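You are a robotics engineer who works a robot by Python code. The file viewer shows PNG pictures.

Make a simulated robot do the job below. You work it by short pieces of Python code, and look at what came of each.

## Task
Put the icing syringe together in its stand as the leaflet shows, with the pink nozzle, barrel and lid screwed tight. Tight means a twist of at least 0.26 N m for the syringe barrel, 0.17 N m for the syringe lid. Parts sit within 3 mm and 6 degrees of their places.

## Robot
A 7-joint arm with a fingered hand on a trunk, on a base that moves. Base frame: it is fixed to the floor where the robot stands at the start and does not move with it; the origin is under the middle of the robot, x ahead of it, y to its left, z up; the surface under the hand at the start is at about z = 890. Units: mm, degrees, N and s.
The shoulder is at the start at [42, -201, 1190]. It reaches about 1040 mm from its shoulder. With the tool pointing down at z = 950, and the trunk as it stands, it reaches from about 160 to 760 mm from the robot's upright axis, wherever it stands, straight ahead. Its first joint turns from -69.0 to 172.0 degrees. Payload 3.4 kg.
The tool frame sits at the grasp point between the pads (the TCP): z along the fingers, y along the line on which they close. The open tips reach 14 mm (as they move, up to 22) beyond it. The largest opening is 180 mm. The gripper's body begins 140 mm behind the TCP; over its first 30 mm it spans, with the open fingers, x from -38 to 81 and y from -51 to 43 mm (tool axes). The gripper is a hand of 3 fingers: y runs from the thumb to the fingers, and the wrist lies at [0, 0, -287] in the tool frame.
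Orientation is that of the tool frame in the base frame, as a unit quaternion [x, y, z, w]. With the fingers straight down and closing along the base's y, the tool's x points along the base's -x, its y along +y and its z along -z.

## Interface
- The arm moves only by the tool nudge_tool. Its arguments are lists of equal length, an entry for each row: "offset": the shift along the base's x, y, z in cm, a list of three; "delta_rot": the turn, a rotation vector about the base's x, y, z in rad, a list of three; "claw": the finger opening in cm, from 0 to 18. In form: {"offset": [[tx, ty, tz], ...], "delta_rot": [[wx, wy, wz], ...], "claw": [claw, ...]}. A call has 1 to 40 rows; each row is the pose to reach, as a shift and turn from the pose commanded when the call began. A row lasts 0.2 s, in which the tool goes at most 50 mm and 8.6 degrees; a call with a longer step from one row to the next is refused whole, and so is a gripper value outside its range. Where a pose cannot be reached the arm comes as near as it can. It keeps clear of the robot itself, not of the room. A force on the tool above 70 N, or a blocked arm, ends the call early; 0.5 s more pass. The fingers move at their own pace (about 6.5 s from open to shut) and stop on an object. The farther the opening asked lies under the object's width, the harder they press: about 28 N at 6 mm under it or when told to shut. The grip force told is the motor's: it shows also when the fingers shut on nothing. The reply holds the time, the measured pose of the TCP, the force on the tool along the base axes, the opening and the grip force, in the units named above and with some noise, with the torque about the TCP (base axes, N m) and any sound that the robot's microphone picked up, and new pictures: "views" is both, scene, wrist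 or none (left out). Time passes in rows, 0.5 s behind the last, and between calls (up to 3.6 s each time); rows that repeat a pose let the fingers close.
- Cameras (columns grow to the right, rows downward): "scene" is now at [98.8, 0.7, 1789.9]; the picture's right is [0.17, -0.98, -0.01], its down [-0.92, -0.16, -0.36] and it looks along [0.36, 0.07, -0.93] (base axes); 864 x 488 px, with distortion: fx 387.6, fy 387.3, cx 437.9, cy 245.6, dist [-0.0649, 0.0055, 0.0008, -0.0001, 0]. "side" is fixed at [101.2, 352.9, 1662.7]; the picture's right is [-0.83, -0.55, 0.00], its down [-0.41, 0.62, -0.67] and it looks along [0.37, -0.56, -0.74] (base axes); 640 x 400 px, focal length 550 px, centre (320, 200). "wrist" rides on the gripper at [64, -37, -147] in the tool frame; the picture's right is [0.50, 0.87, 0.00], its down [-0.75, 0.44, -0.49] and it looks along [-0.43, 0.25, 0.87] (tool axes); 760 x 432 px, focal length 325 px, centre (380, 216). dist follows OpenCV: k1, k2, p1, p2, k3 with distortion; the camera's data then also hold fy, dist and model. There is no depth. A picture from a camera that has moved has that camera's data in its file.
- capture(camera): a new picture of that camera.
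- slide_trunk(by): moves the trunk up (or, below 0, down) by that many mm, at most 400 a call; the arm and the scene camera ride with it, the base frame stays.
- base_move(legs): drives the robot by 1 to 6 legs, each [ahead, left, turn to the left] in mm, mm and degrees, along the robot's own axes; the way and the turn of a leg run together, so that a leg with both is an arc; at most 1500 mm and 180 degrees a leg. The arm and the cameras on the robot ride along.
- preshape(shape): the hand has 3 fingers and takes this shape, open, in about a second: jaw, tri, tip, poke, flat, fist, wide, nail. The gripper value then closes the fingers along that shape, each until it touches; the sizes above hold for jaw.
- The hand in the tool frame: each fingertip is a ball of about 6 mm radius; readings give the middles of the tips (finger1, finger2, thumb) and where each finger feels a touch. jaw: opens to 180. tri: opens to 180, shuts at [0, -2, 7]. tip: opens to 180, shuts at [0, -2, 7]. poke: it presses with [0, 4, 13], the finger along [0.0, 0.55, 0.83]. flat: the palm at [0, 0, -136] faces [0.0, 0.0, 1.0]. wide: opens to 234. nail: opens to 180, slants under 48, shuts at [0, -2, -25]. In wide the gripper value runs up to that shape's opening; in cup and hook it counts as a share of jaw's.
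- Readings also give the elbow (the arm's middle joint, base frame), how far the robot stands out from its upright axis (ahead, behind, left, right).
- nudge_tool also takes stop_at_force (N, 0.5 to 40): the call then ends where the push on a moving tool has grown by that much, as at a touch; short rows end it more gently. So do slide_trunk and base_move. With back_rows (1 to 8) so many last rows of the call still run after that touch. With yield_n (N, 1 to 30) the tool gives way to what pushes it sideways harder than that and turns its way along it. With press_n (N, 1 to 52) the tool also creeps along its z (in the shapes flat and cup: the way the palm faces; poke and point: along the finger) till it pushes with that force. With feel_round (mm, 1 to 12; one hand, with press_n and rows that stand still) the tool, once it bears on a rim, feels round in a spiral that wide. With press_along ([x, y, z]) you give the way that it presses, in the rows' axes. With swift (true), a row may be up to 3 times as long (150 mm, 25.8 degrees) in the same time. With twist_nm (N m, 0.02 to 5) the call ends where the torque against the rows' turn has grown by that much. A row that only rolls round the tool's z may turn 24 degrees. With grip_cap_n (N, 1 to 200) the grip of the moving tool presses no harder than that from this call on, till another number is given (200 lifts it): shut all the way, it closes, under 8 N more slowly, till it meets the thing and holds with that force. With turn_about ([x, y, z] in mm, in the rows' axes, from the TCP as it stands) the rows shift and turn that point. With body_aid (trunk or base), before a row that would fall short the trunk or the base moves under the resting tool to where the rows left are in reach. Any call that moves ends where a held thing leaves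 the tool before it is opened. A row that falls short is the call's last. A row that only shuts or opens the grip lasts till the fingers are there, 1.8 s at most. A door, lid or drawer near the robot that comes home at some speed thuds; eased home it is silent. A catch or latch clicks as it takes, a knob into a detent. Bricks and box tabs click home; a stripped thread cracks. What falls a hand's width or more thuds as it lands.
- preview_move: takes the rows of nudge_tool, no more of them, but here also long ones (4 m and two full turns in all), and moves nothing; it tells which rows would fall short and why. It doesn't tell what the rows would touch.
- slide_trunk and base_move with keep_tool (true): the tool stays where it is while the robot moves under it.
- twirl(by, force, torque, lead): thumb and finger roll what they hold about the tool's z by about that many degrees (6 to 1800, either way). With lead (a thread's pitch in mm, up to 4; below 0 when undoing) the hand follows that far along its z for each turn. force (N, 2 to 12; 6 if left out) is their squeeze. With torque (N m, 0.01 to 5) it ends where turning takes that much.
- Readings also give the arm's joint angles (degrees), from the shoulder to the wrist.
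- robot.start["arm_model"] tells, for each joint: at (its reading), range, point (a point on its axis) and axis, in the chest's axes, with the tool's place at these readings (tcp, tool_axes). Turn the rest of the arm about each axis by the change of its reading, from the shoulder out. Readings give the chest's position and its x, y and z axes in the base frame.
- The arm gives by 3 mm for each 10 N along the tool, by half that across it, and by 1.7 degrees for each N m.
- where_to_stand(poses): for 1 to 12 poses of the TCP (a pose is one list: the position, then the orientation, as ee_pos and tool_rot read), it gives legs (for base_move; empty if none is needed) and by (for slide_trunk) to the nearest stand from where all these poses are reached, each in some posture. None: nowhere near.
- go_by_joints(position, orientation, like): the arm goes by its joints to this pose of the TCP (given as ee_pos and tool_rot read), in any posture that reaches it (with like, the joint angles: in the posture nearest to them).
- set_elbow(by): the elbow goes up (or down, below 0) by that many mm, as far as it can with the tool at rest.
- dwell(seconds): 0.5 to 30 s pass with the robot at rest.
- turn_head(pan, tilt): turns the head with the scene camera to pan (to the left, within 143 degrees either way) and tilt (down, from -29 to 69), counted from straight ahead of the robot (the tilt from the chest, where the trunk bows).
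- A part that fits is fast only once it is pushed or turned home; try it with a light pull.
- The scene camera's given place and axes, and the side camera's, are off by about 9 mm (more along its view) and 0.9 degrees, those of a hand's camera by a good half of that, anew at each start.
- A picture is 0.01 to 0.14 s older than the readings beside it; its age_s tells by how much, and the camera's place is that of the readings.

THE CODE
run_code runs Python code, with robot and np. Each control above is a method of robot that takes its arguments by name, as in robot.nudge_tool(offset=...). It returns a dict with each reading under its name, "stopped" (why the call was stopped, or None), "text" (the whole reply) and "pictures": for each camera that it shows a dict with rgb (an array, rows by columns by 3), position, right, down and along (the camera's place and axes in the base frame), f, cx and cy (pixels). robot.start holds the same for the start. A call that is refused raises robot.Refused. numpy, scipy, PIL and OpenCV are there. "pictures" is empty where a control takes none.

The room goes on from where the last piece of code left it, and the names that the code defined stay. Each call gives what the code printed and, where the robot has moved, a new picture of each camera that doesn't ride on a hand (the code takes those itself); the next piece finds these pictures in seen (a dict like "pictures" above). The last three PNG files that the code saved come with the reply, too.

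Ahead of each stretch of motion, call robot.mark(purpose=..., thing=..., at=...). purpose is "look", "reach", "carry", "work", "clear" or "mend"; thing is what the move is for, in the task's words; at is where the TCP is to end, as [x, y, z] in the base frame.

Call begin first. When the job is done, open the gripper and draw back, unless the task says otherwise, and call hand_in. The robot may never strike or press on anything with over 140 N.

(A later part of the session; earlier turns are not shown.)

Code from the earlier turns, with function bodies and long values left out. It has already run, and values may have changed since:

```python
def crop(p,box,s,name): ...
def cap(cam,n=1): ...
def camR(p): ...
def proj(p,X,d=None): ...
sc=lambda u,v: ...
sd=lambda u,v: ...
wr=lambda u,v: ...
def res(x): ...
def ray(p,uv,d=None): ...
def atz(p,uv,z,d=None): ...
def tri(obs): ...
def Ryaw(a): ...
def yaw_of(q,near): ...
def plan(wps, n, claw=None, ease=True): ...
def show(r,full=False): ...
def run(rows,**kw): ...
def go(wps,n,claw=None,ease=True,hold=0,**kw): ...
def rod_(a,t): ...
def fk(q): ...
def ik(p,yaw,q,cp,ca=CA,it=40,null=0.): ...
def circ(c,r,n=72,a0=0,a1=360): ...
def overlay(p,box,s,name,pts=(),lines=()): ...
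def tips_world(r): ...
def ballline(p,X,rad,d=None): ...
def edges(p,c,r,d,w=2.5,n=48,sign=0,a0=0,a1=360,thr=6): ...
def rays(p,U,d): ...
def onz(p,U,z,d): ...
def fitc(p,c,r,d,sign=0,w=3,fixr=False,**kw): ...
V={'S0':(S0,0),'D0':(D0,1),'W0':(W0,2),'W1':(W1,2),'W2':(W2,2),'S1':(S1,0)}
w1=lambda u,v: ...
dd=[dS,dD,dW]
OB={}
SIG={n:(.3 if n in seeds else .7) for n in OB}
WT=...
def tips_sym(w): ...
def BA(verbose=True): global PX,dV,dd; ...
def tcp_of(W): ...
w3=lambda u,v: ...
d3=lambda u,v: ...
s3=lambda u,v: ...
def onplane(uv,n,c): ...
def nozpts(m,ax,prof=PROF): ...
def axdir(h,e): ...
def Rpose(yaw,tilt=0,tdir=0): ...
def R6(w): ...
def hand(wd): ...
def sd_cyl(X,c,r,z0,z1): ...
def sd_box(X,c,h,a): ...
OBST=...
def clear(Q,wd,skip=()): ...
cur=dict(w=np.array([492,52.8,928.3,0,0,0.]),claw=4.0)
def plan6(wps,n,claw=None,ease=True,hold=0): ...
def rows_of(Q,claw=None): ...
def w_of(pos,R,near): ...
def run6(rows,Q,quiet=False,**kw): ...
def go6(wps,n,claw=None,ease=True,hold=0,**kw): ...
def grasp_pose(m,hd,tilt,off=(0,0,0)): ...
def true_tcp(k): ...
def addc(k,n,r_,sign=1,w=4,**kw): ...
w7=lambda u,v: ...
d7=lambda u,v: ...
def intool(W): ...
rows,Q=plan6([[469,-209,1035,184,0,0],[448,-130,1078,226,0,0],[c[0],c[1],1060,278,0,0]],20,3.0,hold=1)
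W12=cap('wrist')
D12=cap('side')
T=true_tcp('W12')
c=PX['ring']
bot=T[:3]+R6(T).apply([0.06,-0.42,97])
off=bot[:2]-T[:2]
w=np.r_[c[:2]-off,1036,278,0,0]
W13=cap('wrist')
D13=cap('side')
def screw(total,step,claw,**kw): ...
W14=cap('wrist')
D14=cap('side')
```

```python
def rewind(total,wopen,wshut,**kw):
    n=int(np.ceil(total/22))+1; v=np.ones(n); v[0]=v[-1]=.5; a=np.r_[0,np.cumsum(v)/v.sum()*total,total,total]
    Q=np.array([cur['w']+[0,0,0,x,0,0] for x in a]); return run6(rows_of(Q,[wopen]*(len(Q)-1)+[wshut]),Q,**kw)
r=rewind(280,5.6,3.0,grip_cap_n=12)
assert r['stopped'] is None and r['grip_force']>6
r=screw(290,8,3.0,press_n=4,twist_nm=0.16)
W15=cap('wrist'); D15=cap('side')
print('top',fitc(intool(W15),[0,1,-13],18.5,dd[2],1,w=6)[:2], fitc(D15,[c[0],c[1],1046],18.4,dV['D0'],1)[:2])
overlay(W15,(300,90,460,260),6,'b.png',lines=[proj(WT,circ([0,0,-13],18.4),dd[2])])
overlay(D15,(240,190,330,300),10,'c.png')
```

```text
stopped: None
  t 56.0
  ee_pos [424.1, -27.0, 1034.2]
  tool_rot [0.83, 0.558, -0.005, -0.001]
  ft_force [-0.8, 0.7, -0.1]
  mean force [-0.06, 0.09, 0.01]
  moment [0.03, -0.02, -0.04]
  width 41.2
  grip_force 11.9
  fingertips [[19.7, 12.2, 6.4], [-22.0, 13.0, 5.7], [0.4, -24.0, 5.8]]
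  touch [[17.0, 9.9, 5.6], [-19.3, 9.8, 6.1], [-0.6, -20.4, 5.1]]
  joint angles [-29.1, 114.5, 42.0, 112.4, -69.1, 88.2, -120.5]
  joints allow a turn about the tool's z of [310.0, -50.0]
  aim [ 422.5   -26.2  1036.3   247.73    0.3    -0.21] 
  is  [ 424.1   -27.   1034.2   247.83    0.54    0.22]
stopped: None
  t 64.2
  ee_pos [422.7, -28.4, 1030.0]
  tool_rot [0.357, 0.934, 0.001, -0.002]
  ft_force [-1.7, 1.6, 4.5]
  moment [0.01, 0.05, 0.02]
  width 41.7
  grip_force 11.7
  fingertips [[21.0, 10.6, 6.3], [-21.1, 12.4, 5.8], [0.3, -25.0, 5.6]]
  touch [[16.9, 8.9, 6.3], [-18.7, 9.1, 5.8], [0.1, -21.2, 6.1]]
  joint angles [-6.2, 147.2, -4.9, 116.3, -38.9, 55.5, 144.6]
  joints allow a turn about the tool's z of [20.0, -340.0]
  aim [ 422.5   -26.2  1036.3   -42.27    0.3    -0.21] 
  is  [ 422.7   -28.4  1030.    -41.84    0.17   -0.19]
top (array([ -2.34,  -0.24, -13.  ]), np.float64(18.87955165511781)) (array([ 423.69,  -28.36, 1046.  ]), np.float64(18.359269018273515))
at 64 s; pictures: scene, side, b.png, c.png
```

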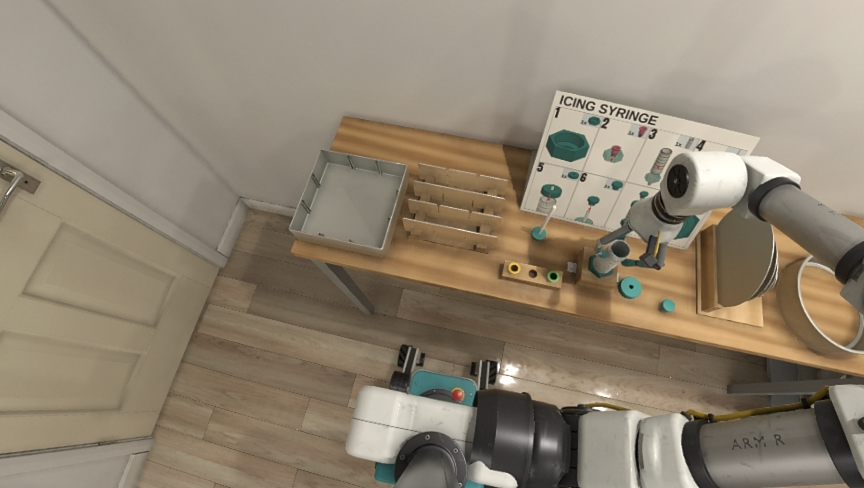

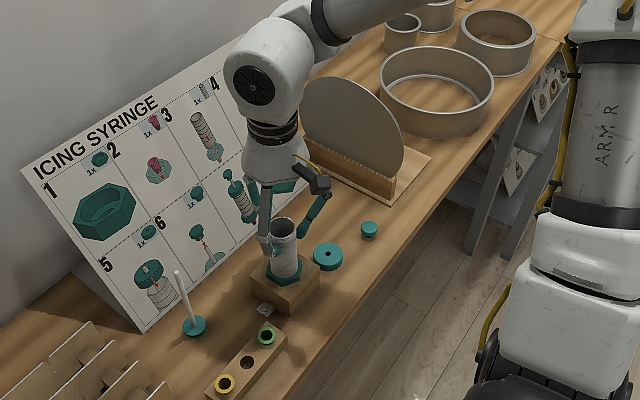

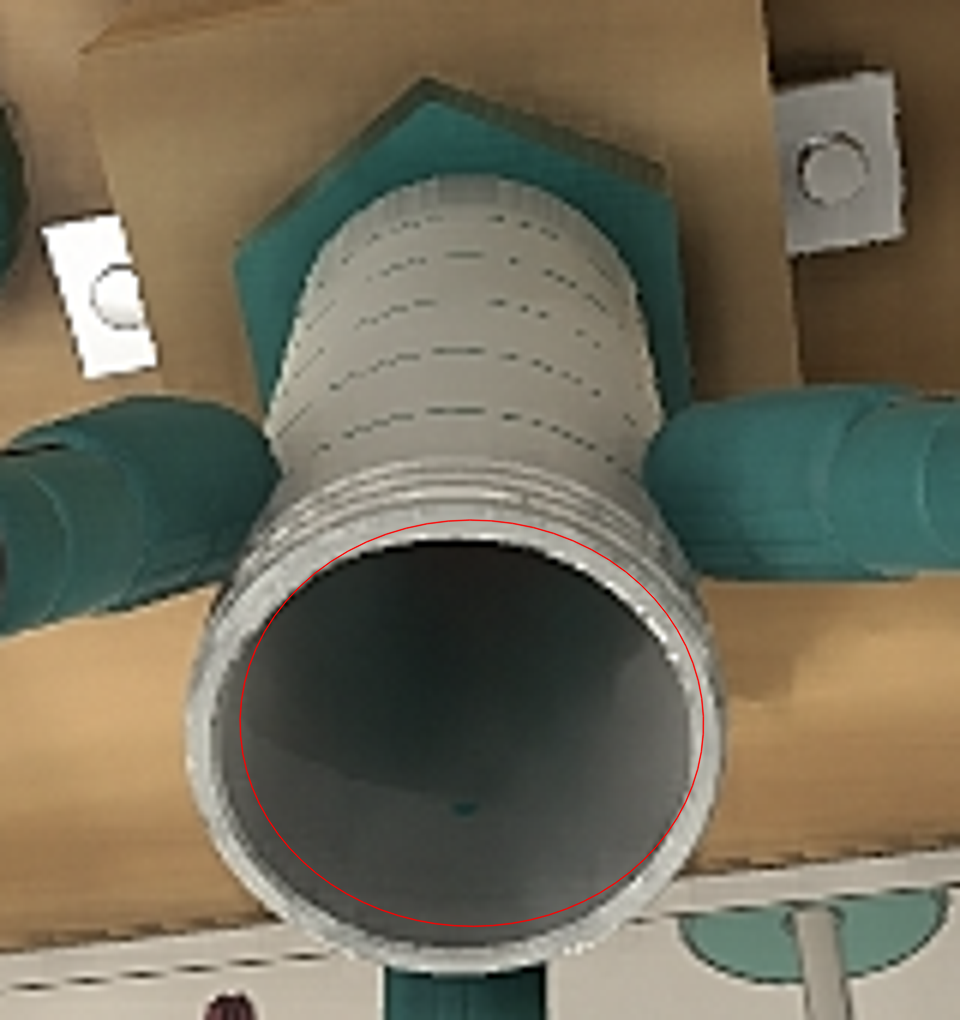

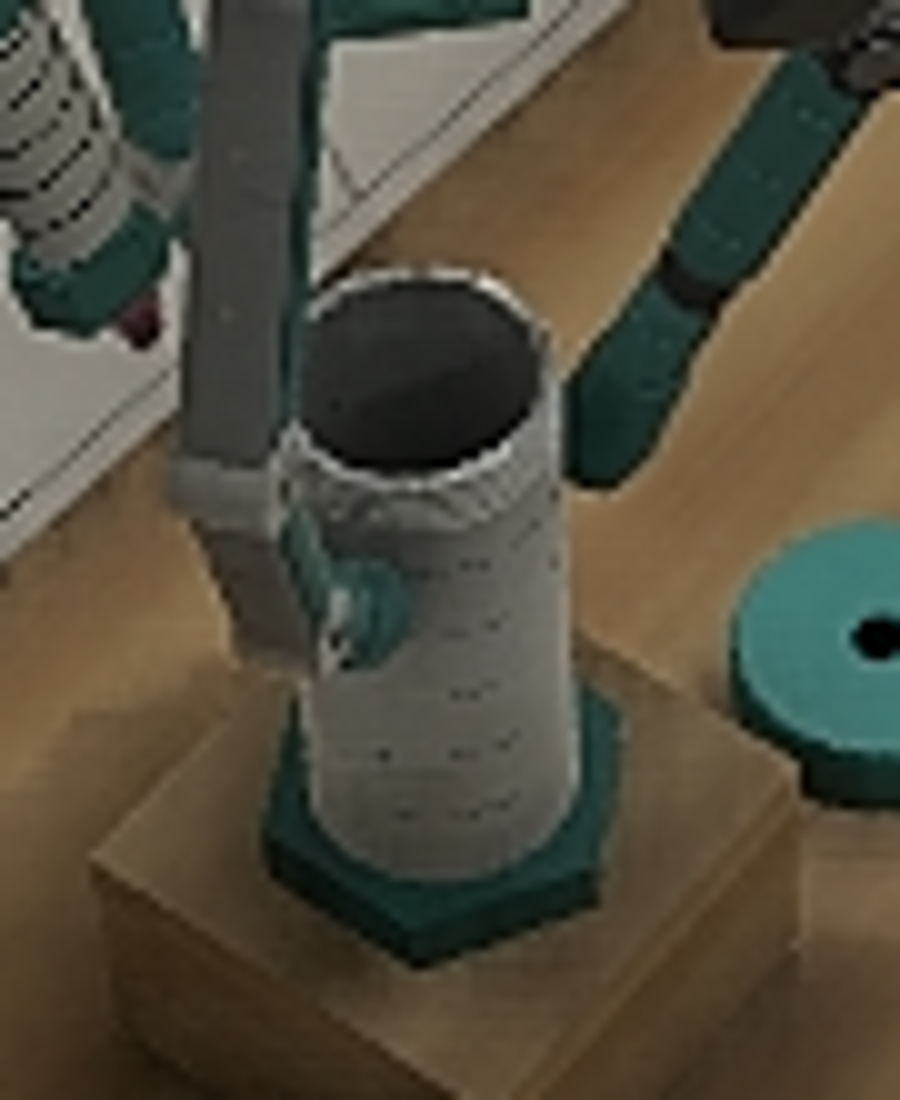

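```python
r=rewind(320,5.6,3.0,grip_cap_n=12)
assert r['stopped'] is None and r['grip_force']>6
r=screw(290,8,3.0,press_n=3,twist_nm=0.16)
W16=cap('wrist'); D16=cap('side')
print('top',fitc(intool(W16),[0,0,-18],18.5,dd[2],1,w=6)[:2], fitc(D16,[c[0],c[1],1046],18.4,dV['D0'],1)[:2])
overlay(W16,(300,90,460,270),6,'b.png')
overlay(D16,(240,190,330,300),10,'c.png')
```

```text
stopped: None
  t 70.5
  ee_pos [423.3, -28.0, 1028.5]
  tool_rot [0.658, 0.753, -0.002, -0.001]
  ft_force [-0.3, 0.7, 0.9]
  mean force [0.17, 0.09, 0.06]
  moment [0.01, -0.02, 0.01]
  width 40.3
  grip_force 12.2
  fingertips [[20.3, 11.2, 6.6], [-20.8, 13.3, 6.5], [0.3, -25.0, 5.6]]
  touch [[16.6, 10.0, 5.7], [-17.0, 11.2, 5.8], [-1.5, -20.7, 5.9]]
  joint angles [-29.5, 114.1, 41.8, 112.8, -69.8, 87.7, -150.3]
  joints allow a turn about the tool's z of [340.0, -20.0]
  aim [ 422.7   -28.4  1030.    278.16    0.17   -0.19] 
  is  [ 423.3   -28.   1028.5   277.7     0.24    0.1 ]
stopped: stopped in row 21: the torque grew by the amount asked; the commanded pose is now the measured one
  t 75.2
  ee_pos [422.8, -27.9, 1027.2]
  tool_rot [0.917, -0.4, -0.007, -0.001]
  ft_force [-0.2, -0.1, 1.1]
  moment [-0.02, 0.01, 0.21]
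  width 39.5
  grip_force 11.4
  fingertips [[21.0, 11.4, 6.7], [-20.0, 13.2, 5.6], [0.3, -25.0, 5.6]]
  touch [[18.2, 10.0, 7.2], [-17.8, 11.7, 6.2], [0.3, -20.8, 6.7]]
  joint angles [-16.6, 122.3, 22.1, 113.1, -62.3, 77.4, -10.7]
  joints allow a turn about the tool's z of [200.0, -160.0]
  stopped in row 21 the torque grew by the amount asked; the commanded pose is now the measured one
  aim [ 422.7   -28.4  1030.    -11.84    0.17   -0.19] 
  is  [ 422.8   -27.9  1027.2   132.87    0.69   -0.43]
top (array([ -0.39,  -0.06, -18.  ]), np.float64(18.691835734704494)) (array([ 422.68,  -27.07, 1046.  ]), np.float64(18.341887665061588))
at 75 s; pictures: scene, side, b.png, c.png
```

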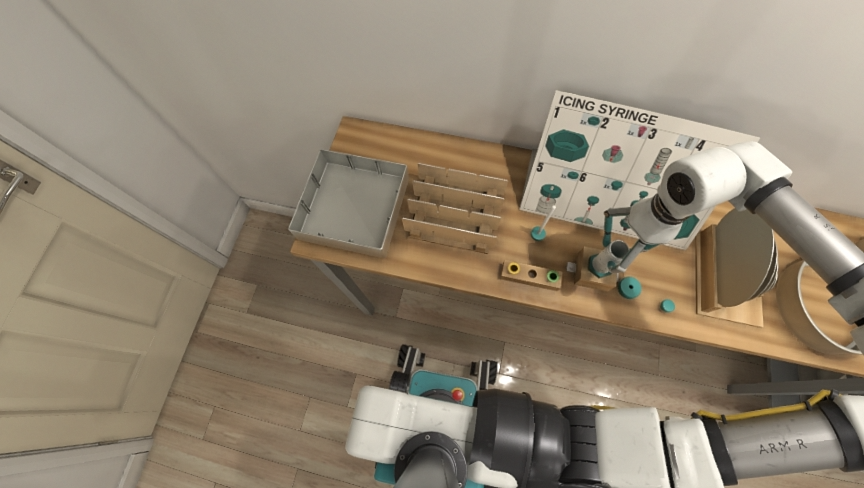

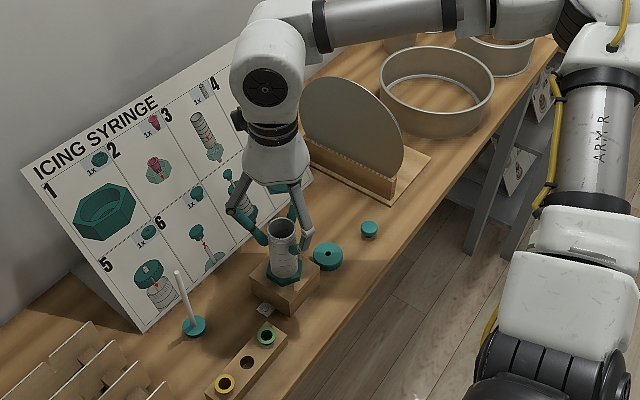

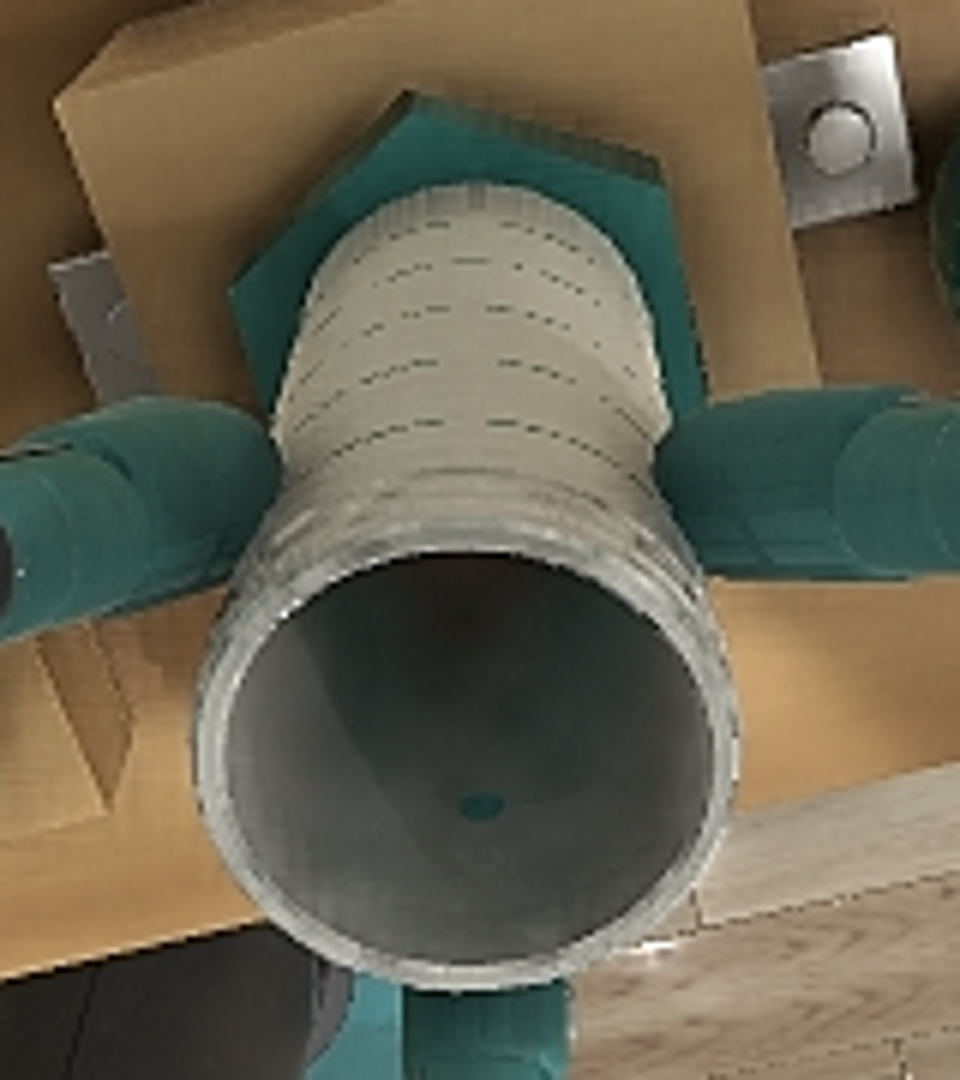

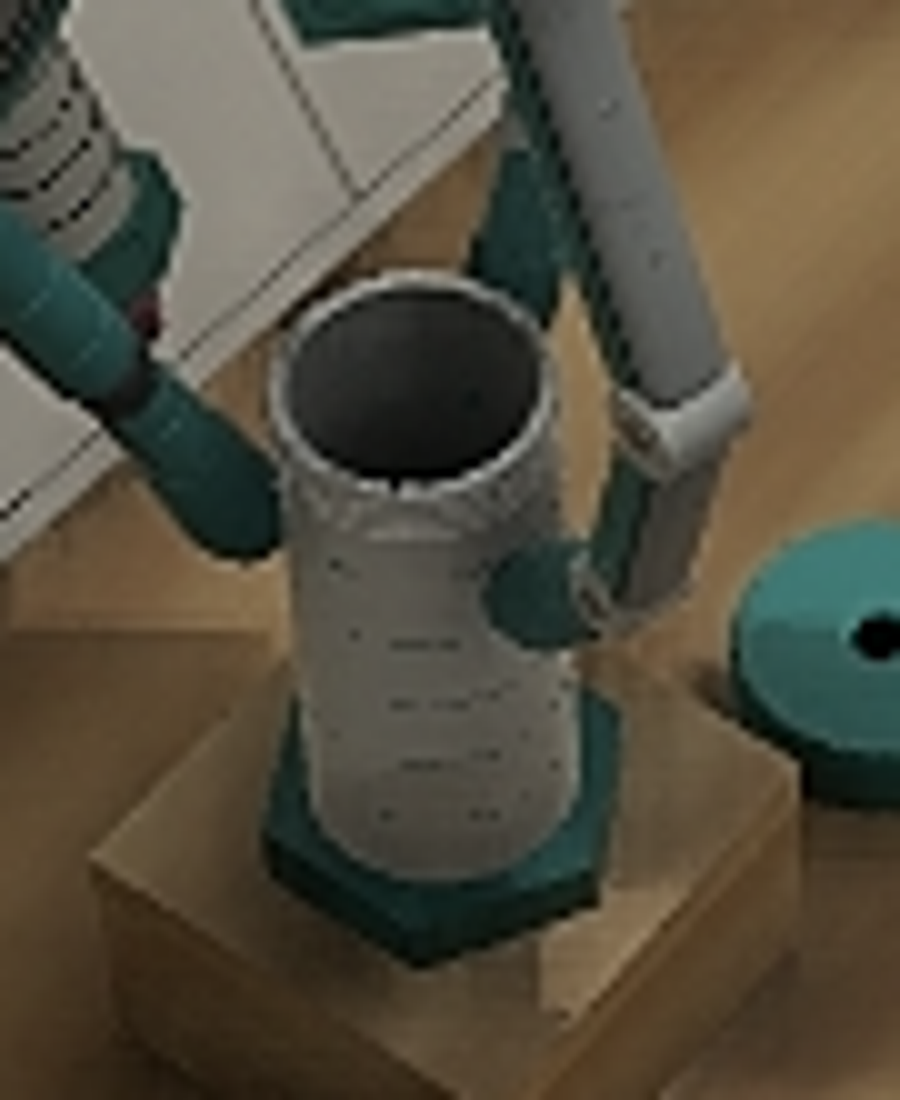

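```python
r=screw(40,2,3.0,twist_nm=0.15,grip_cap_n=20)
```

```text
stopped: stopped in row 5: the torque grew by the amount asked; the commanded pose is now the measured one
  t 76.5
  ee_pos [422.8, -28.1, 1027.1]
  tool_rot [0.899, -0.438, -0.009, -0.002]
  ft_force [-0.7, 1.4, -0.3]
  moment [-0.01, 0.01, 0.29]
  width 39.5
  grip_force 19.9
  fingertips [[21.0, 11.4, 6.7], [-20.0, 13.2, 5.6], [-0.9, -24.3, 6.1]]
  touch [[17.6, 9.6, 6.5], [-16.6, 11.0, 5.6], [-0.5, -21.1, 5.4]]
  joint angles [-16.2, 122.7, 21.3, 113.0, -61.7, 77.0, -6.4]
  joints allow a turn about the tool's z of [190.0, -170.0]
  stopped in row 5 the torque grew by the amount asked; the commanded pose is now the measured one
  aim [ 422.8   -27.9  1027.2    92.87    0.69   -0.43] 
  is  [ 422.8   -28.1  1027.1   128.05    0.83   -0.66]
at 77 s; pictures: scene, side
```

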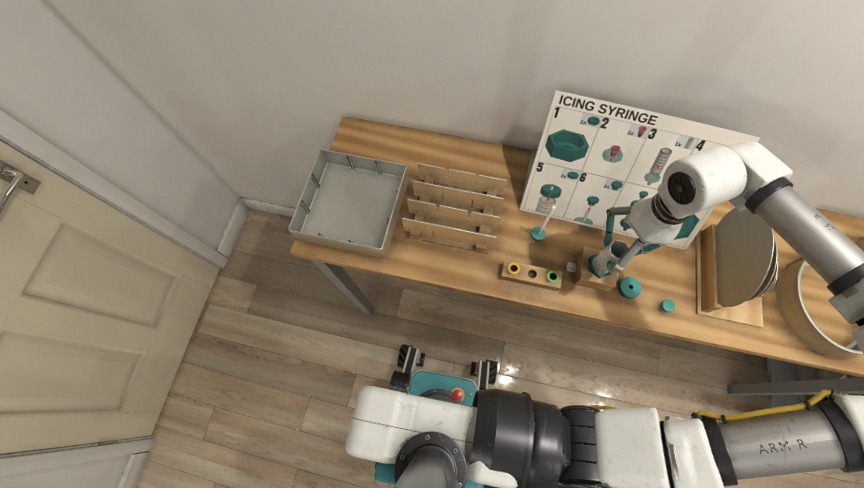

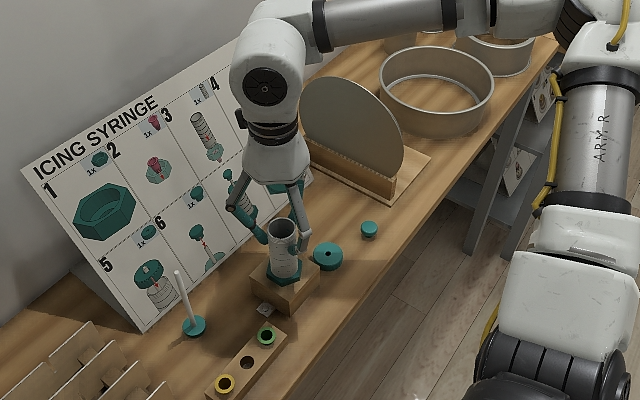

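```python
Q=np.array([cur['w']+[0,0,0,-a,0,0] for a in (1.5,3,3)])
r=run6(rows_of(Q,3.0),Q)
```

```text
stopped: None
  t 77.4
  ee_pos [423.0, -28.2, 1027.3]
  tool_rot [0.888, -0.459, -0.011, -0.001]
  ft_force [-1.2, 2.0, -0.1]
  moment [-0.02, 0.03, 0.44]
  width 39.7
  grip_force 19.8
  fingertips [[20.7, 11.6, 7.2], [-19.2, 13.8, 5.5], [-0.9, -24.3, 6.1]]
  touch [[18.2, 10.1, 6.9], [-17.1, 11.9, 5.9], [-0.2, -21.2, 6.4]]
  joint angles [-16.0, 123.0, 20.9, 112.9, -61.3, 76.8, -4.0]
  joints allow a turn about the tool's z of [190.0, -170.0]
  aim [ 422.8   -28.1  1027.1   125.05    0.83   -0.66] 
  is  [ 423.    -28.2  1027.3   125.33    1.07   -0.68]
at 77 s; pictures: scene, side
```

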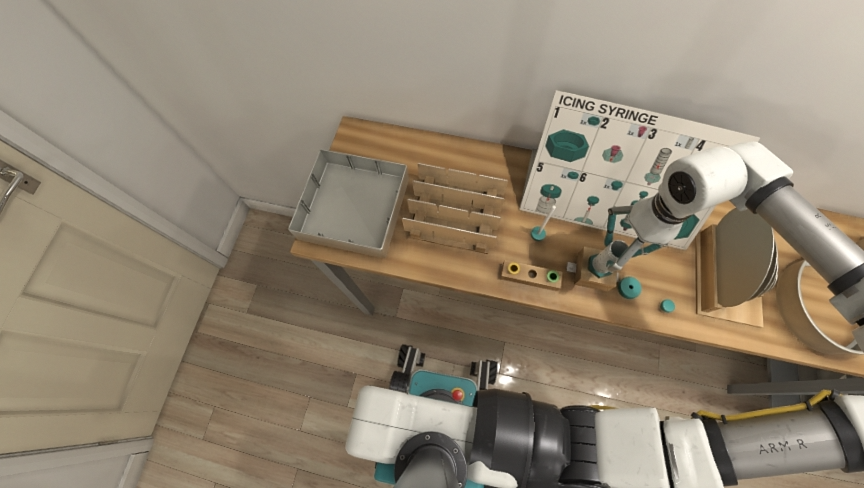

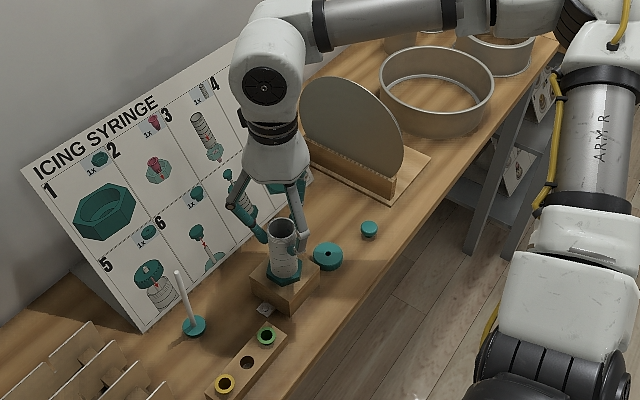

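```python
OBST['barrel']=lambda X:sd_cyl(X,PX['ring'],21,935,1046.5)
pl=(PX['rod'][:2]+PX['pis'][:2])/2; print(pl)
cur['w'][4:]=[0.6,-0.4]
rows,Q=plan6([[423,-27,1068,124,0,0],[455,35,1095,122,0,0],[pl[0],pl[1],1076,120,0,0]],14,5.8,hold=1)
Q=np.r_[[cur['w']],Q]; cw=[5.8]*7+[3.6]*(len(Q)-7); rows=rows_of(Q,cw)
cl=clear(Q,np.array(cw)*10); print(cl); pv=robot.preview_move(**rows)['text']; print(pv)
assert 'every row' in pv and cl['barrel'][0]>4
robot.mark(purpose='reach',thing='plunger',at=[495,113,1031])
r=run6(rows,Q)
W17=cap('wrist'); D17=cap('side'); V['W17']=(W17,2)
addc('W17','pis',17.6,sign=0,w=4);addc('W17','yel',8.7);addc('W17','green',8.7);addc('W17','hole',10.3)
print('barrel top',fitc(D17,[c[0],c[1],1046],18.4,dV['D0'],1)[:2])
overlay(W17,(0,0,760,432),1.6,'a.png'); overlay(W17,(320,80,440,220),7,'b.png',lines=[proj(W17,circ(PX['rod'],3.8),dd[2])])
```

```text
[495.36 112.68]
{'rod': (24.2, 'th0', 13), 'barrel': (6.8, 'f20', 2)}
every row is in reach
fingertips at the last pose, as now bent (base frame): [[496.0, 89.0, 1069.0], [473.0, 124.0, 1070.0], [516.0, 125.0, 1070.0]]
stopped: None
  t 81.8
  ee_pos [493.0, 113.0, 1073.9]
  tool_rot [0.865, -0.502, -0.003, 0.0]
  ft_force [0.5, 0.2, 0.0]
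  moment [0.01, -0.01, -0.03]
  width 35.5
  grip_force 0.1
  fingertips [[21.0, 12.4, 7.9], [-20.7, 11.4, 7.5], [0.4, -24.1, 6.8]]
  joint angles [-36.0, 140.0, 47.0, 100.3, -55.2, 79.5, 13.1]
  joints allow a turn about the tool's z of [160.0, -190.0]
  aim [ 495.36  112.68 1076.    120.      0.      0.  ] 
  is  [ 493.    113.   1073.9   119.74    0.3    -0.17]
W17 pis [-1.33 -0.03  0.  ] 17.68 43 0.16
W17 yel [-1.3  -0.39  0.  ] 8.55 34 0.22
W17 green [-1.12 -0.07  0.  ] 8.64 48 0.15
W17 hole [-1.1  -0.26  0.  ] 10.22 48 0.21
barrel top (array([ 421.94,  -26.84, 1046.  ]), np.float64(18.493525993967854))
at 82 s; pictures: scene, side, a.png, b.png
```

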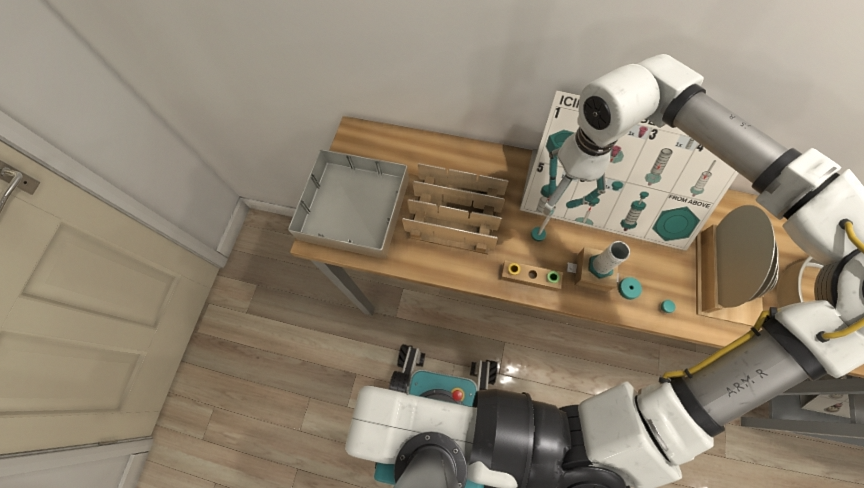

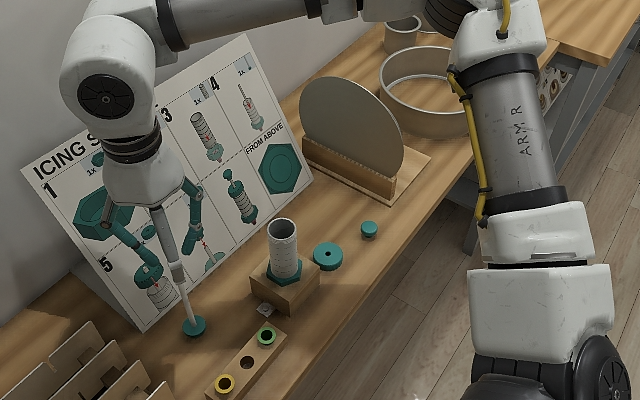

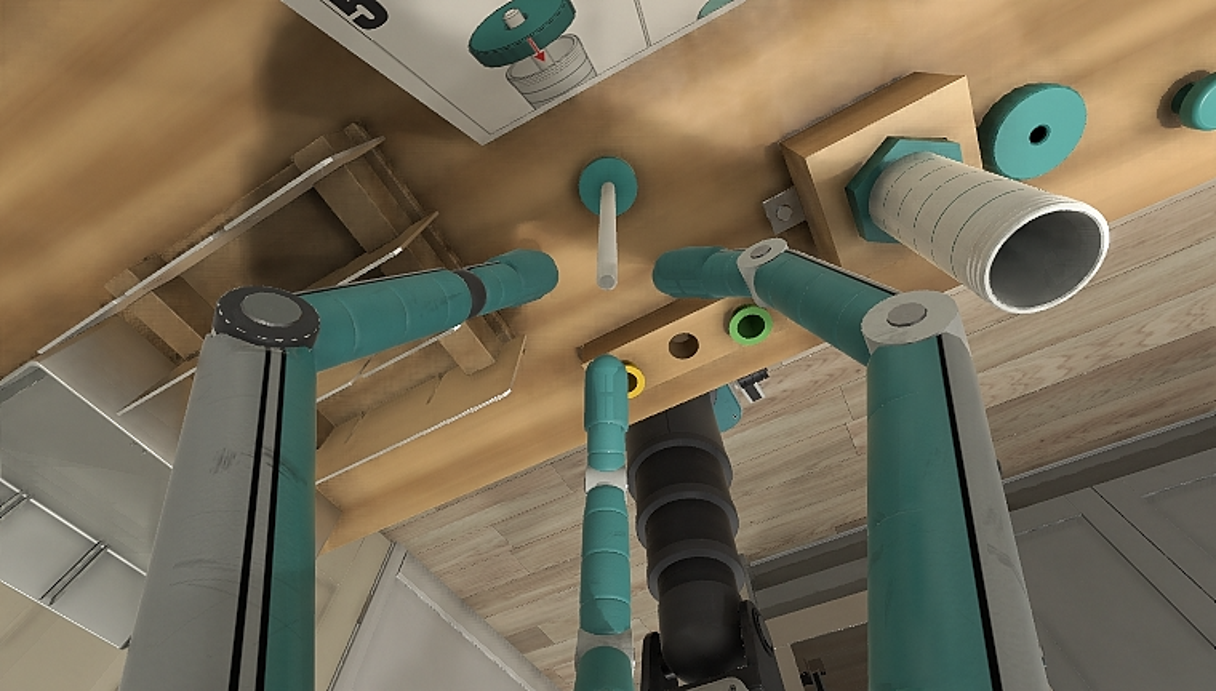

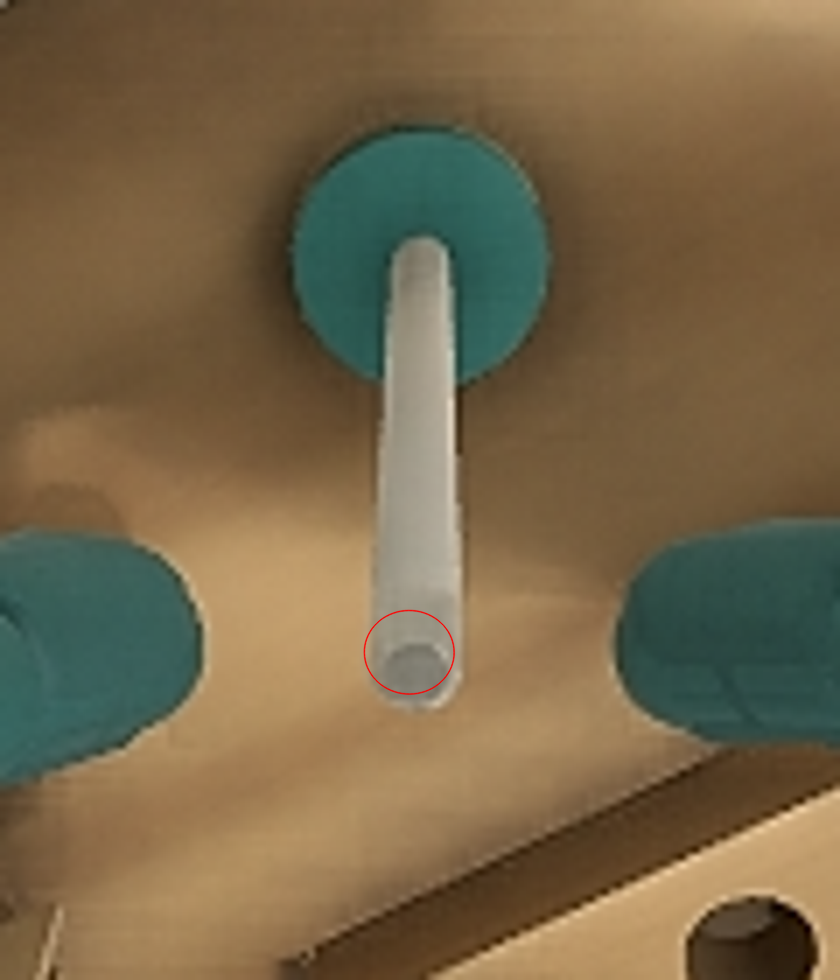

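```python
OB['rod']['W17']=(320+417/7,80+670/7)
PX['btop']=np.array([422.3,-27,1045.8]); OB['btop']={}; SIG['btop']=.3
OB['btop']['D0']=proj(D17,fitc(D17,PX['btop'],18.4,dV['D0'],1)[0],dV['D0'])[0]
addc('W17','btop',18.4,w=6)
BA(False); T=true_tcp('W17'); print(T,PX['rod'],PX['pis'],PX['btop'],PX['ring'])
cur['w'][:3]=(cur['w'][:3]+2*T[:3])/3; cur['w'][4:]=[.25,-.15]
pl=(PX['rod'][:2]+PX['pis'][:2])/2
r=go6([[pl[0],pl[1],1031,120,0,0]],7,3.2,hold=1)
W18=cap('wrist'); V['W18']=(W18,2)
addc('W18','pis',17.6,sign=0,w=4);addc('W18','green',8.7);addc('W18','hole',10.3)
BA(False); print(true_tcp('W18'),PX['pis'],PX['rod'])
overlay(W18,(320,90,440,240),7,'b.png',lines=[proj(WT,circ([0,0,-14],3.8),dd[2]),proj(WT,circ([0,0,129],17.6),dd[2])])
```

```text
W17 btop [-1.09  0.17  0.  ] 18.47 44 0.09
[ 494.1   113.04 1075.32  119.77    0.34   -0.37] [ 494.72  112.35 1044.8 ] [494.98 112.59 902.64] [ 422.01  -27.01 1045.98] [422.39 -27.04 950.41]
stopped: None
  t 83.5
  ee_pos [495.6, 113.7, 1031.0]
  tool_rot [0.865, -0.502, -0.003, 0.0]
  ft_force [1.0, 0.9, 0.6]
  moment [0.01, 0.04, 0.01]
  width 31.5
  grip_force 0.0
  fingertips [[19.3, 11.4, 8.1], [-19.3, 10.9, 8.2], [0.6, -22.9, 6.7]]
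  joint angles [-38.7, 140.2, 44.9, 102.6, -57.6, 74.5, 14.4]
  joints allow a turn about the tool's z of [160.0, -190.0]
  aim [ 494.85  112.47 1031.    120.      0.      0.  ] 
  is  [ 495.6   113.7  1031.    119.74    0.3    -0.17]
W18 pis [-0.44 -0.25  0.  ] 17.72 44 0.19
W18 green [-0.73 -0.08  0.  ] 8.67 48 0.1
W18 hole [-0.85 -0.11  0.  ] 10.33 48 0.16
[ 495.53  114.   1032.73  119.77    0.44   -0.22] [494.95 112.54 902.72] [ 494.67  112.31 1044.92]
at 84 s; pictures: scene, side, b.png
```

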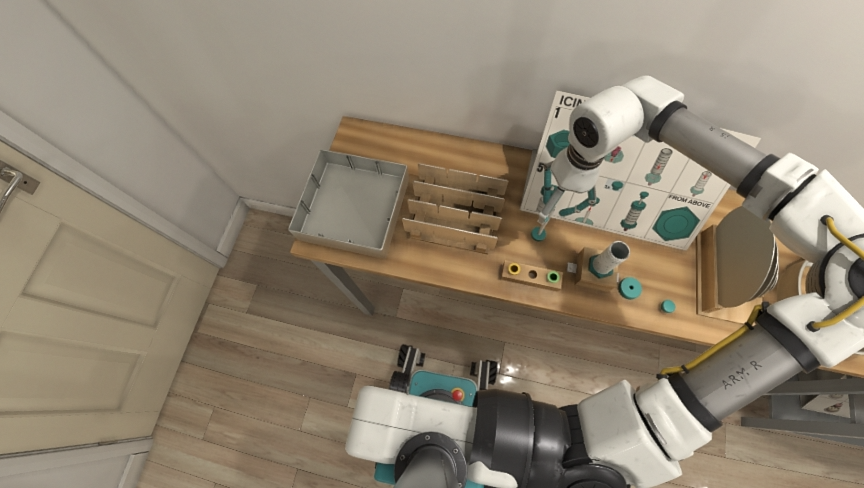

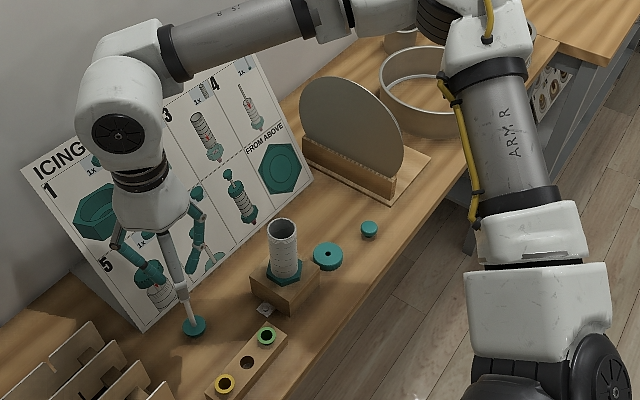

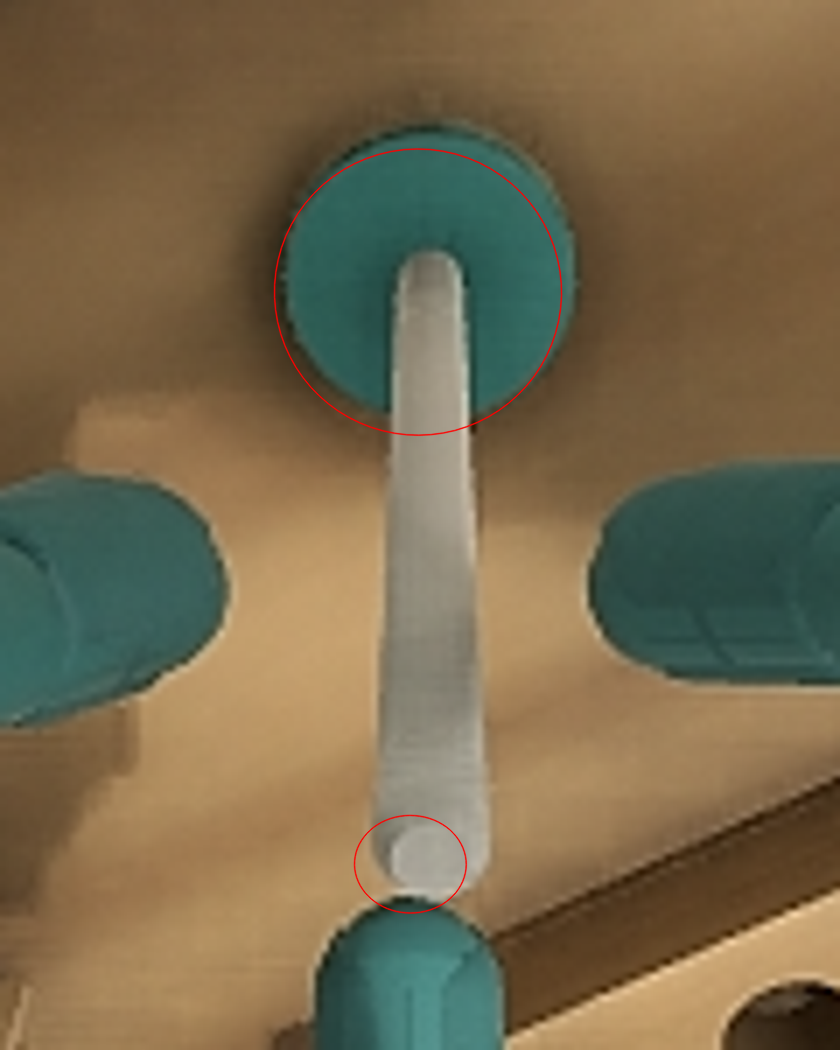

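```python
Q=np.array([cur['w']]*2)
r=run6(rows_of(Q,0.0),Q,grip_cap_n=5)
W19=cap('wrist')
for W in (W18,W19): print('piston',fitc(intool(W),[2,0,130],17.6,dd[2],0,w=5)[:2])
overlay(W19,(320,90,440,240),7,'b.png',lines=[proj(WT,circ([0,0,-13],3.8),dd[2]),proj(WT,circ([0,0,130],17.6),dd[2])])
```

```text
stopped: None
  t 85.1
  ee_pos [495.6, 113.8, 1030.9]
  tool_rot [0.865, -0.502, -0.003, 0.0]
  ft_force [0.1, -0.9, 0.2]
  mean force [-0.07, -0.07, 0.13]
  moment [0.02, 0.01, -0.02]
  width 4.7
  grip_force 5.4
  fingertips [[7.1, 4.0, 6.8], [-6.7, 4.7, 6.7], [0.5, -9.4, 7.1]]
  touch [[3.3, 2.3, 8.0], [-2.0, 1.0, 6.8], [0.0, -4.4, 7.0]]
  joint angles [-38.7, 140.2, 44.9, 102.6, -57.6, 74.4, 14.4]
  joints allow a turn about the tool's z of [160.0, -190.0]
  aim [ 494.85  112.47 1031.    120.      0.      0.  ] 
  is  [ 495.6   113.8  1030.9   119.74    0.3    -0.17]
piston (array([  2.04,   0.6 , 130.  ]), np.float64(17.69031420668495))
piston (array([  1.86,  -2.79, 130.  ]), np.float64(17.70291487818985))
at 85 s; pictures: scene, side, b.png
```

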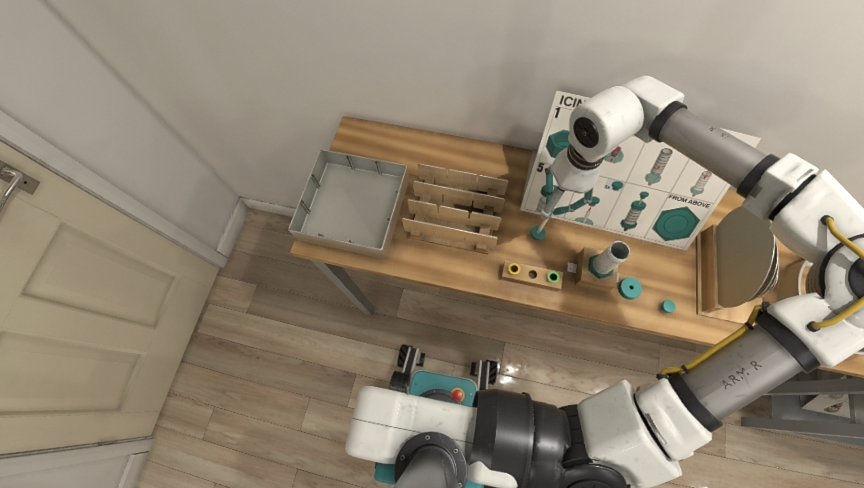

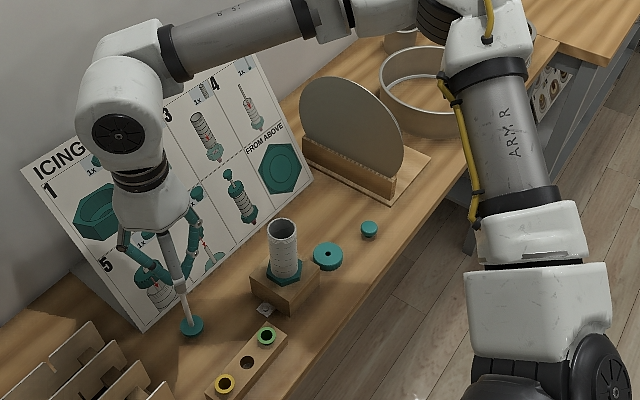

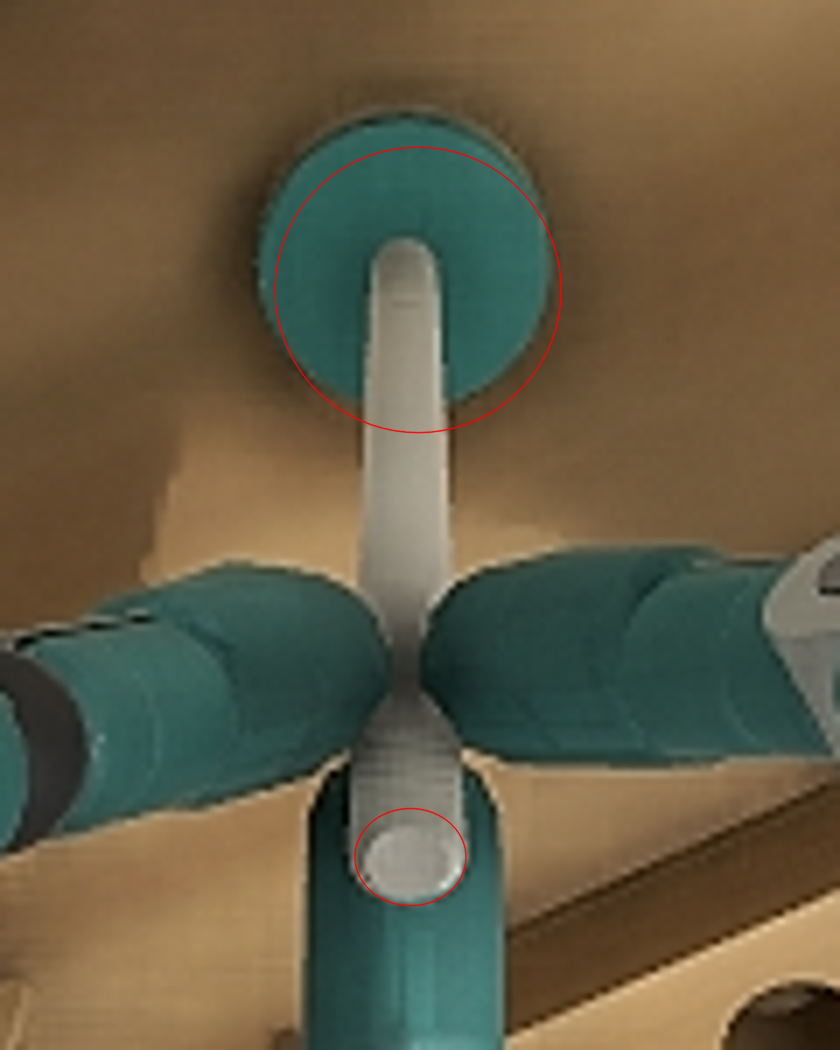

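```python
bt=PX['btop']; off=R6(cur['w']).apply([1.9,-2.9,0])[:2]
rows,Q=plan6([[491,104,1120,120,0,0],[466,55,1208,120,0,0],[bt[0]-off[0],bt[1]-off[1],1199,120,0,0]],18,0.0,hold=2)
print((np.array([OBST['barrel'](circ(q[:3]-[0,0,141],17.7)).min() for q in Q])).round()); print(clear(Q,5,skip=['rod'])); pv=robot.preview_move(**rows)['text']; print(pv)
assert 'every row' in pv
robot.mark(purpose='carry',thing='plunger',at=[422,-27,1078])
r=run6(rows,Q)
W20=cap('wrist'); D20=cap('side'); V['W20']=(W20,2)
addc('W20','green',8.7);addc('W20','hole',10.3);addc('W20','yel',8.7)
print('piston',fitc(intool(W20),[2,-2,130],17.6,dd[2],0,w=5)[:2])
overlay(W20,(0,0,760,432),1.6,'a.png');overlay(W20,(330,70,430,170),10,'b.png',lines=[proj(W20,circ(bt,18.4),dd[2])]); overlay(D20,(240,170,330,270),10,'c.png')
```

```text
[126. 122. 118. 116. 113. 110. 105.  97.  87.  75.  64.  52.  37.  23.  17.  15.  12.  12.  12.  12.]
{}
every row is in reach
fingertips at the last pose, as now bent (base frame): [[419.0, -35.0, 1192.0], [412.0, -23.0, 1192.0], [427.0, -22.0, 1192.0]]
stopped: None
  t 89.3
  ee_pos [418.4, -26.1, 1199.6]
  tool_rot [0.865, -0.502, 0.001, 0.002]
  ft_force [-0.6, -0.4, 0.1]
  mean force [-0.1, -0.25, -0.22]
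  moment [-0.02, 0.03, 0.01]
  width 4.7
  grip_force 4.2
  fingertips [[7.1, 4.0, 6.8], [-6.7, 3.7, 7.7], [0.5, -9.4, 7.1]]
  touch [[4.8, 1.9, 7.8], [-2.5, 0.6, 6.5], [-0.2, -3.9, 6.8]]
  joint angles [-17.5, 122.6, 46.4, 99.1, -56.5, 103.3, 2.5]
  joints allow a turn about the tool's z of [190.0, -180.0]
  aim [ 418.53  -26.86 1199.    120.      0.      0.  ] 
  is  [ 418.4   -26.1  1199.6   119.74    0.02    0.26]
W20 green [-0.18 -0.52  0.  ] 8.51 48 0.23
W20 hole [-0.48 -0.8   0.  ] 10.2 48 0.28
W20 yel [ 4.19 -1.47  0.  ] 8.24 16 0.26
piston (array([  2.97,  -3.99, 130.  ]), np.float64(18.366171300915525))
at 89 s; pictures: scene, side, a.png, b.png, c.png
```

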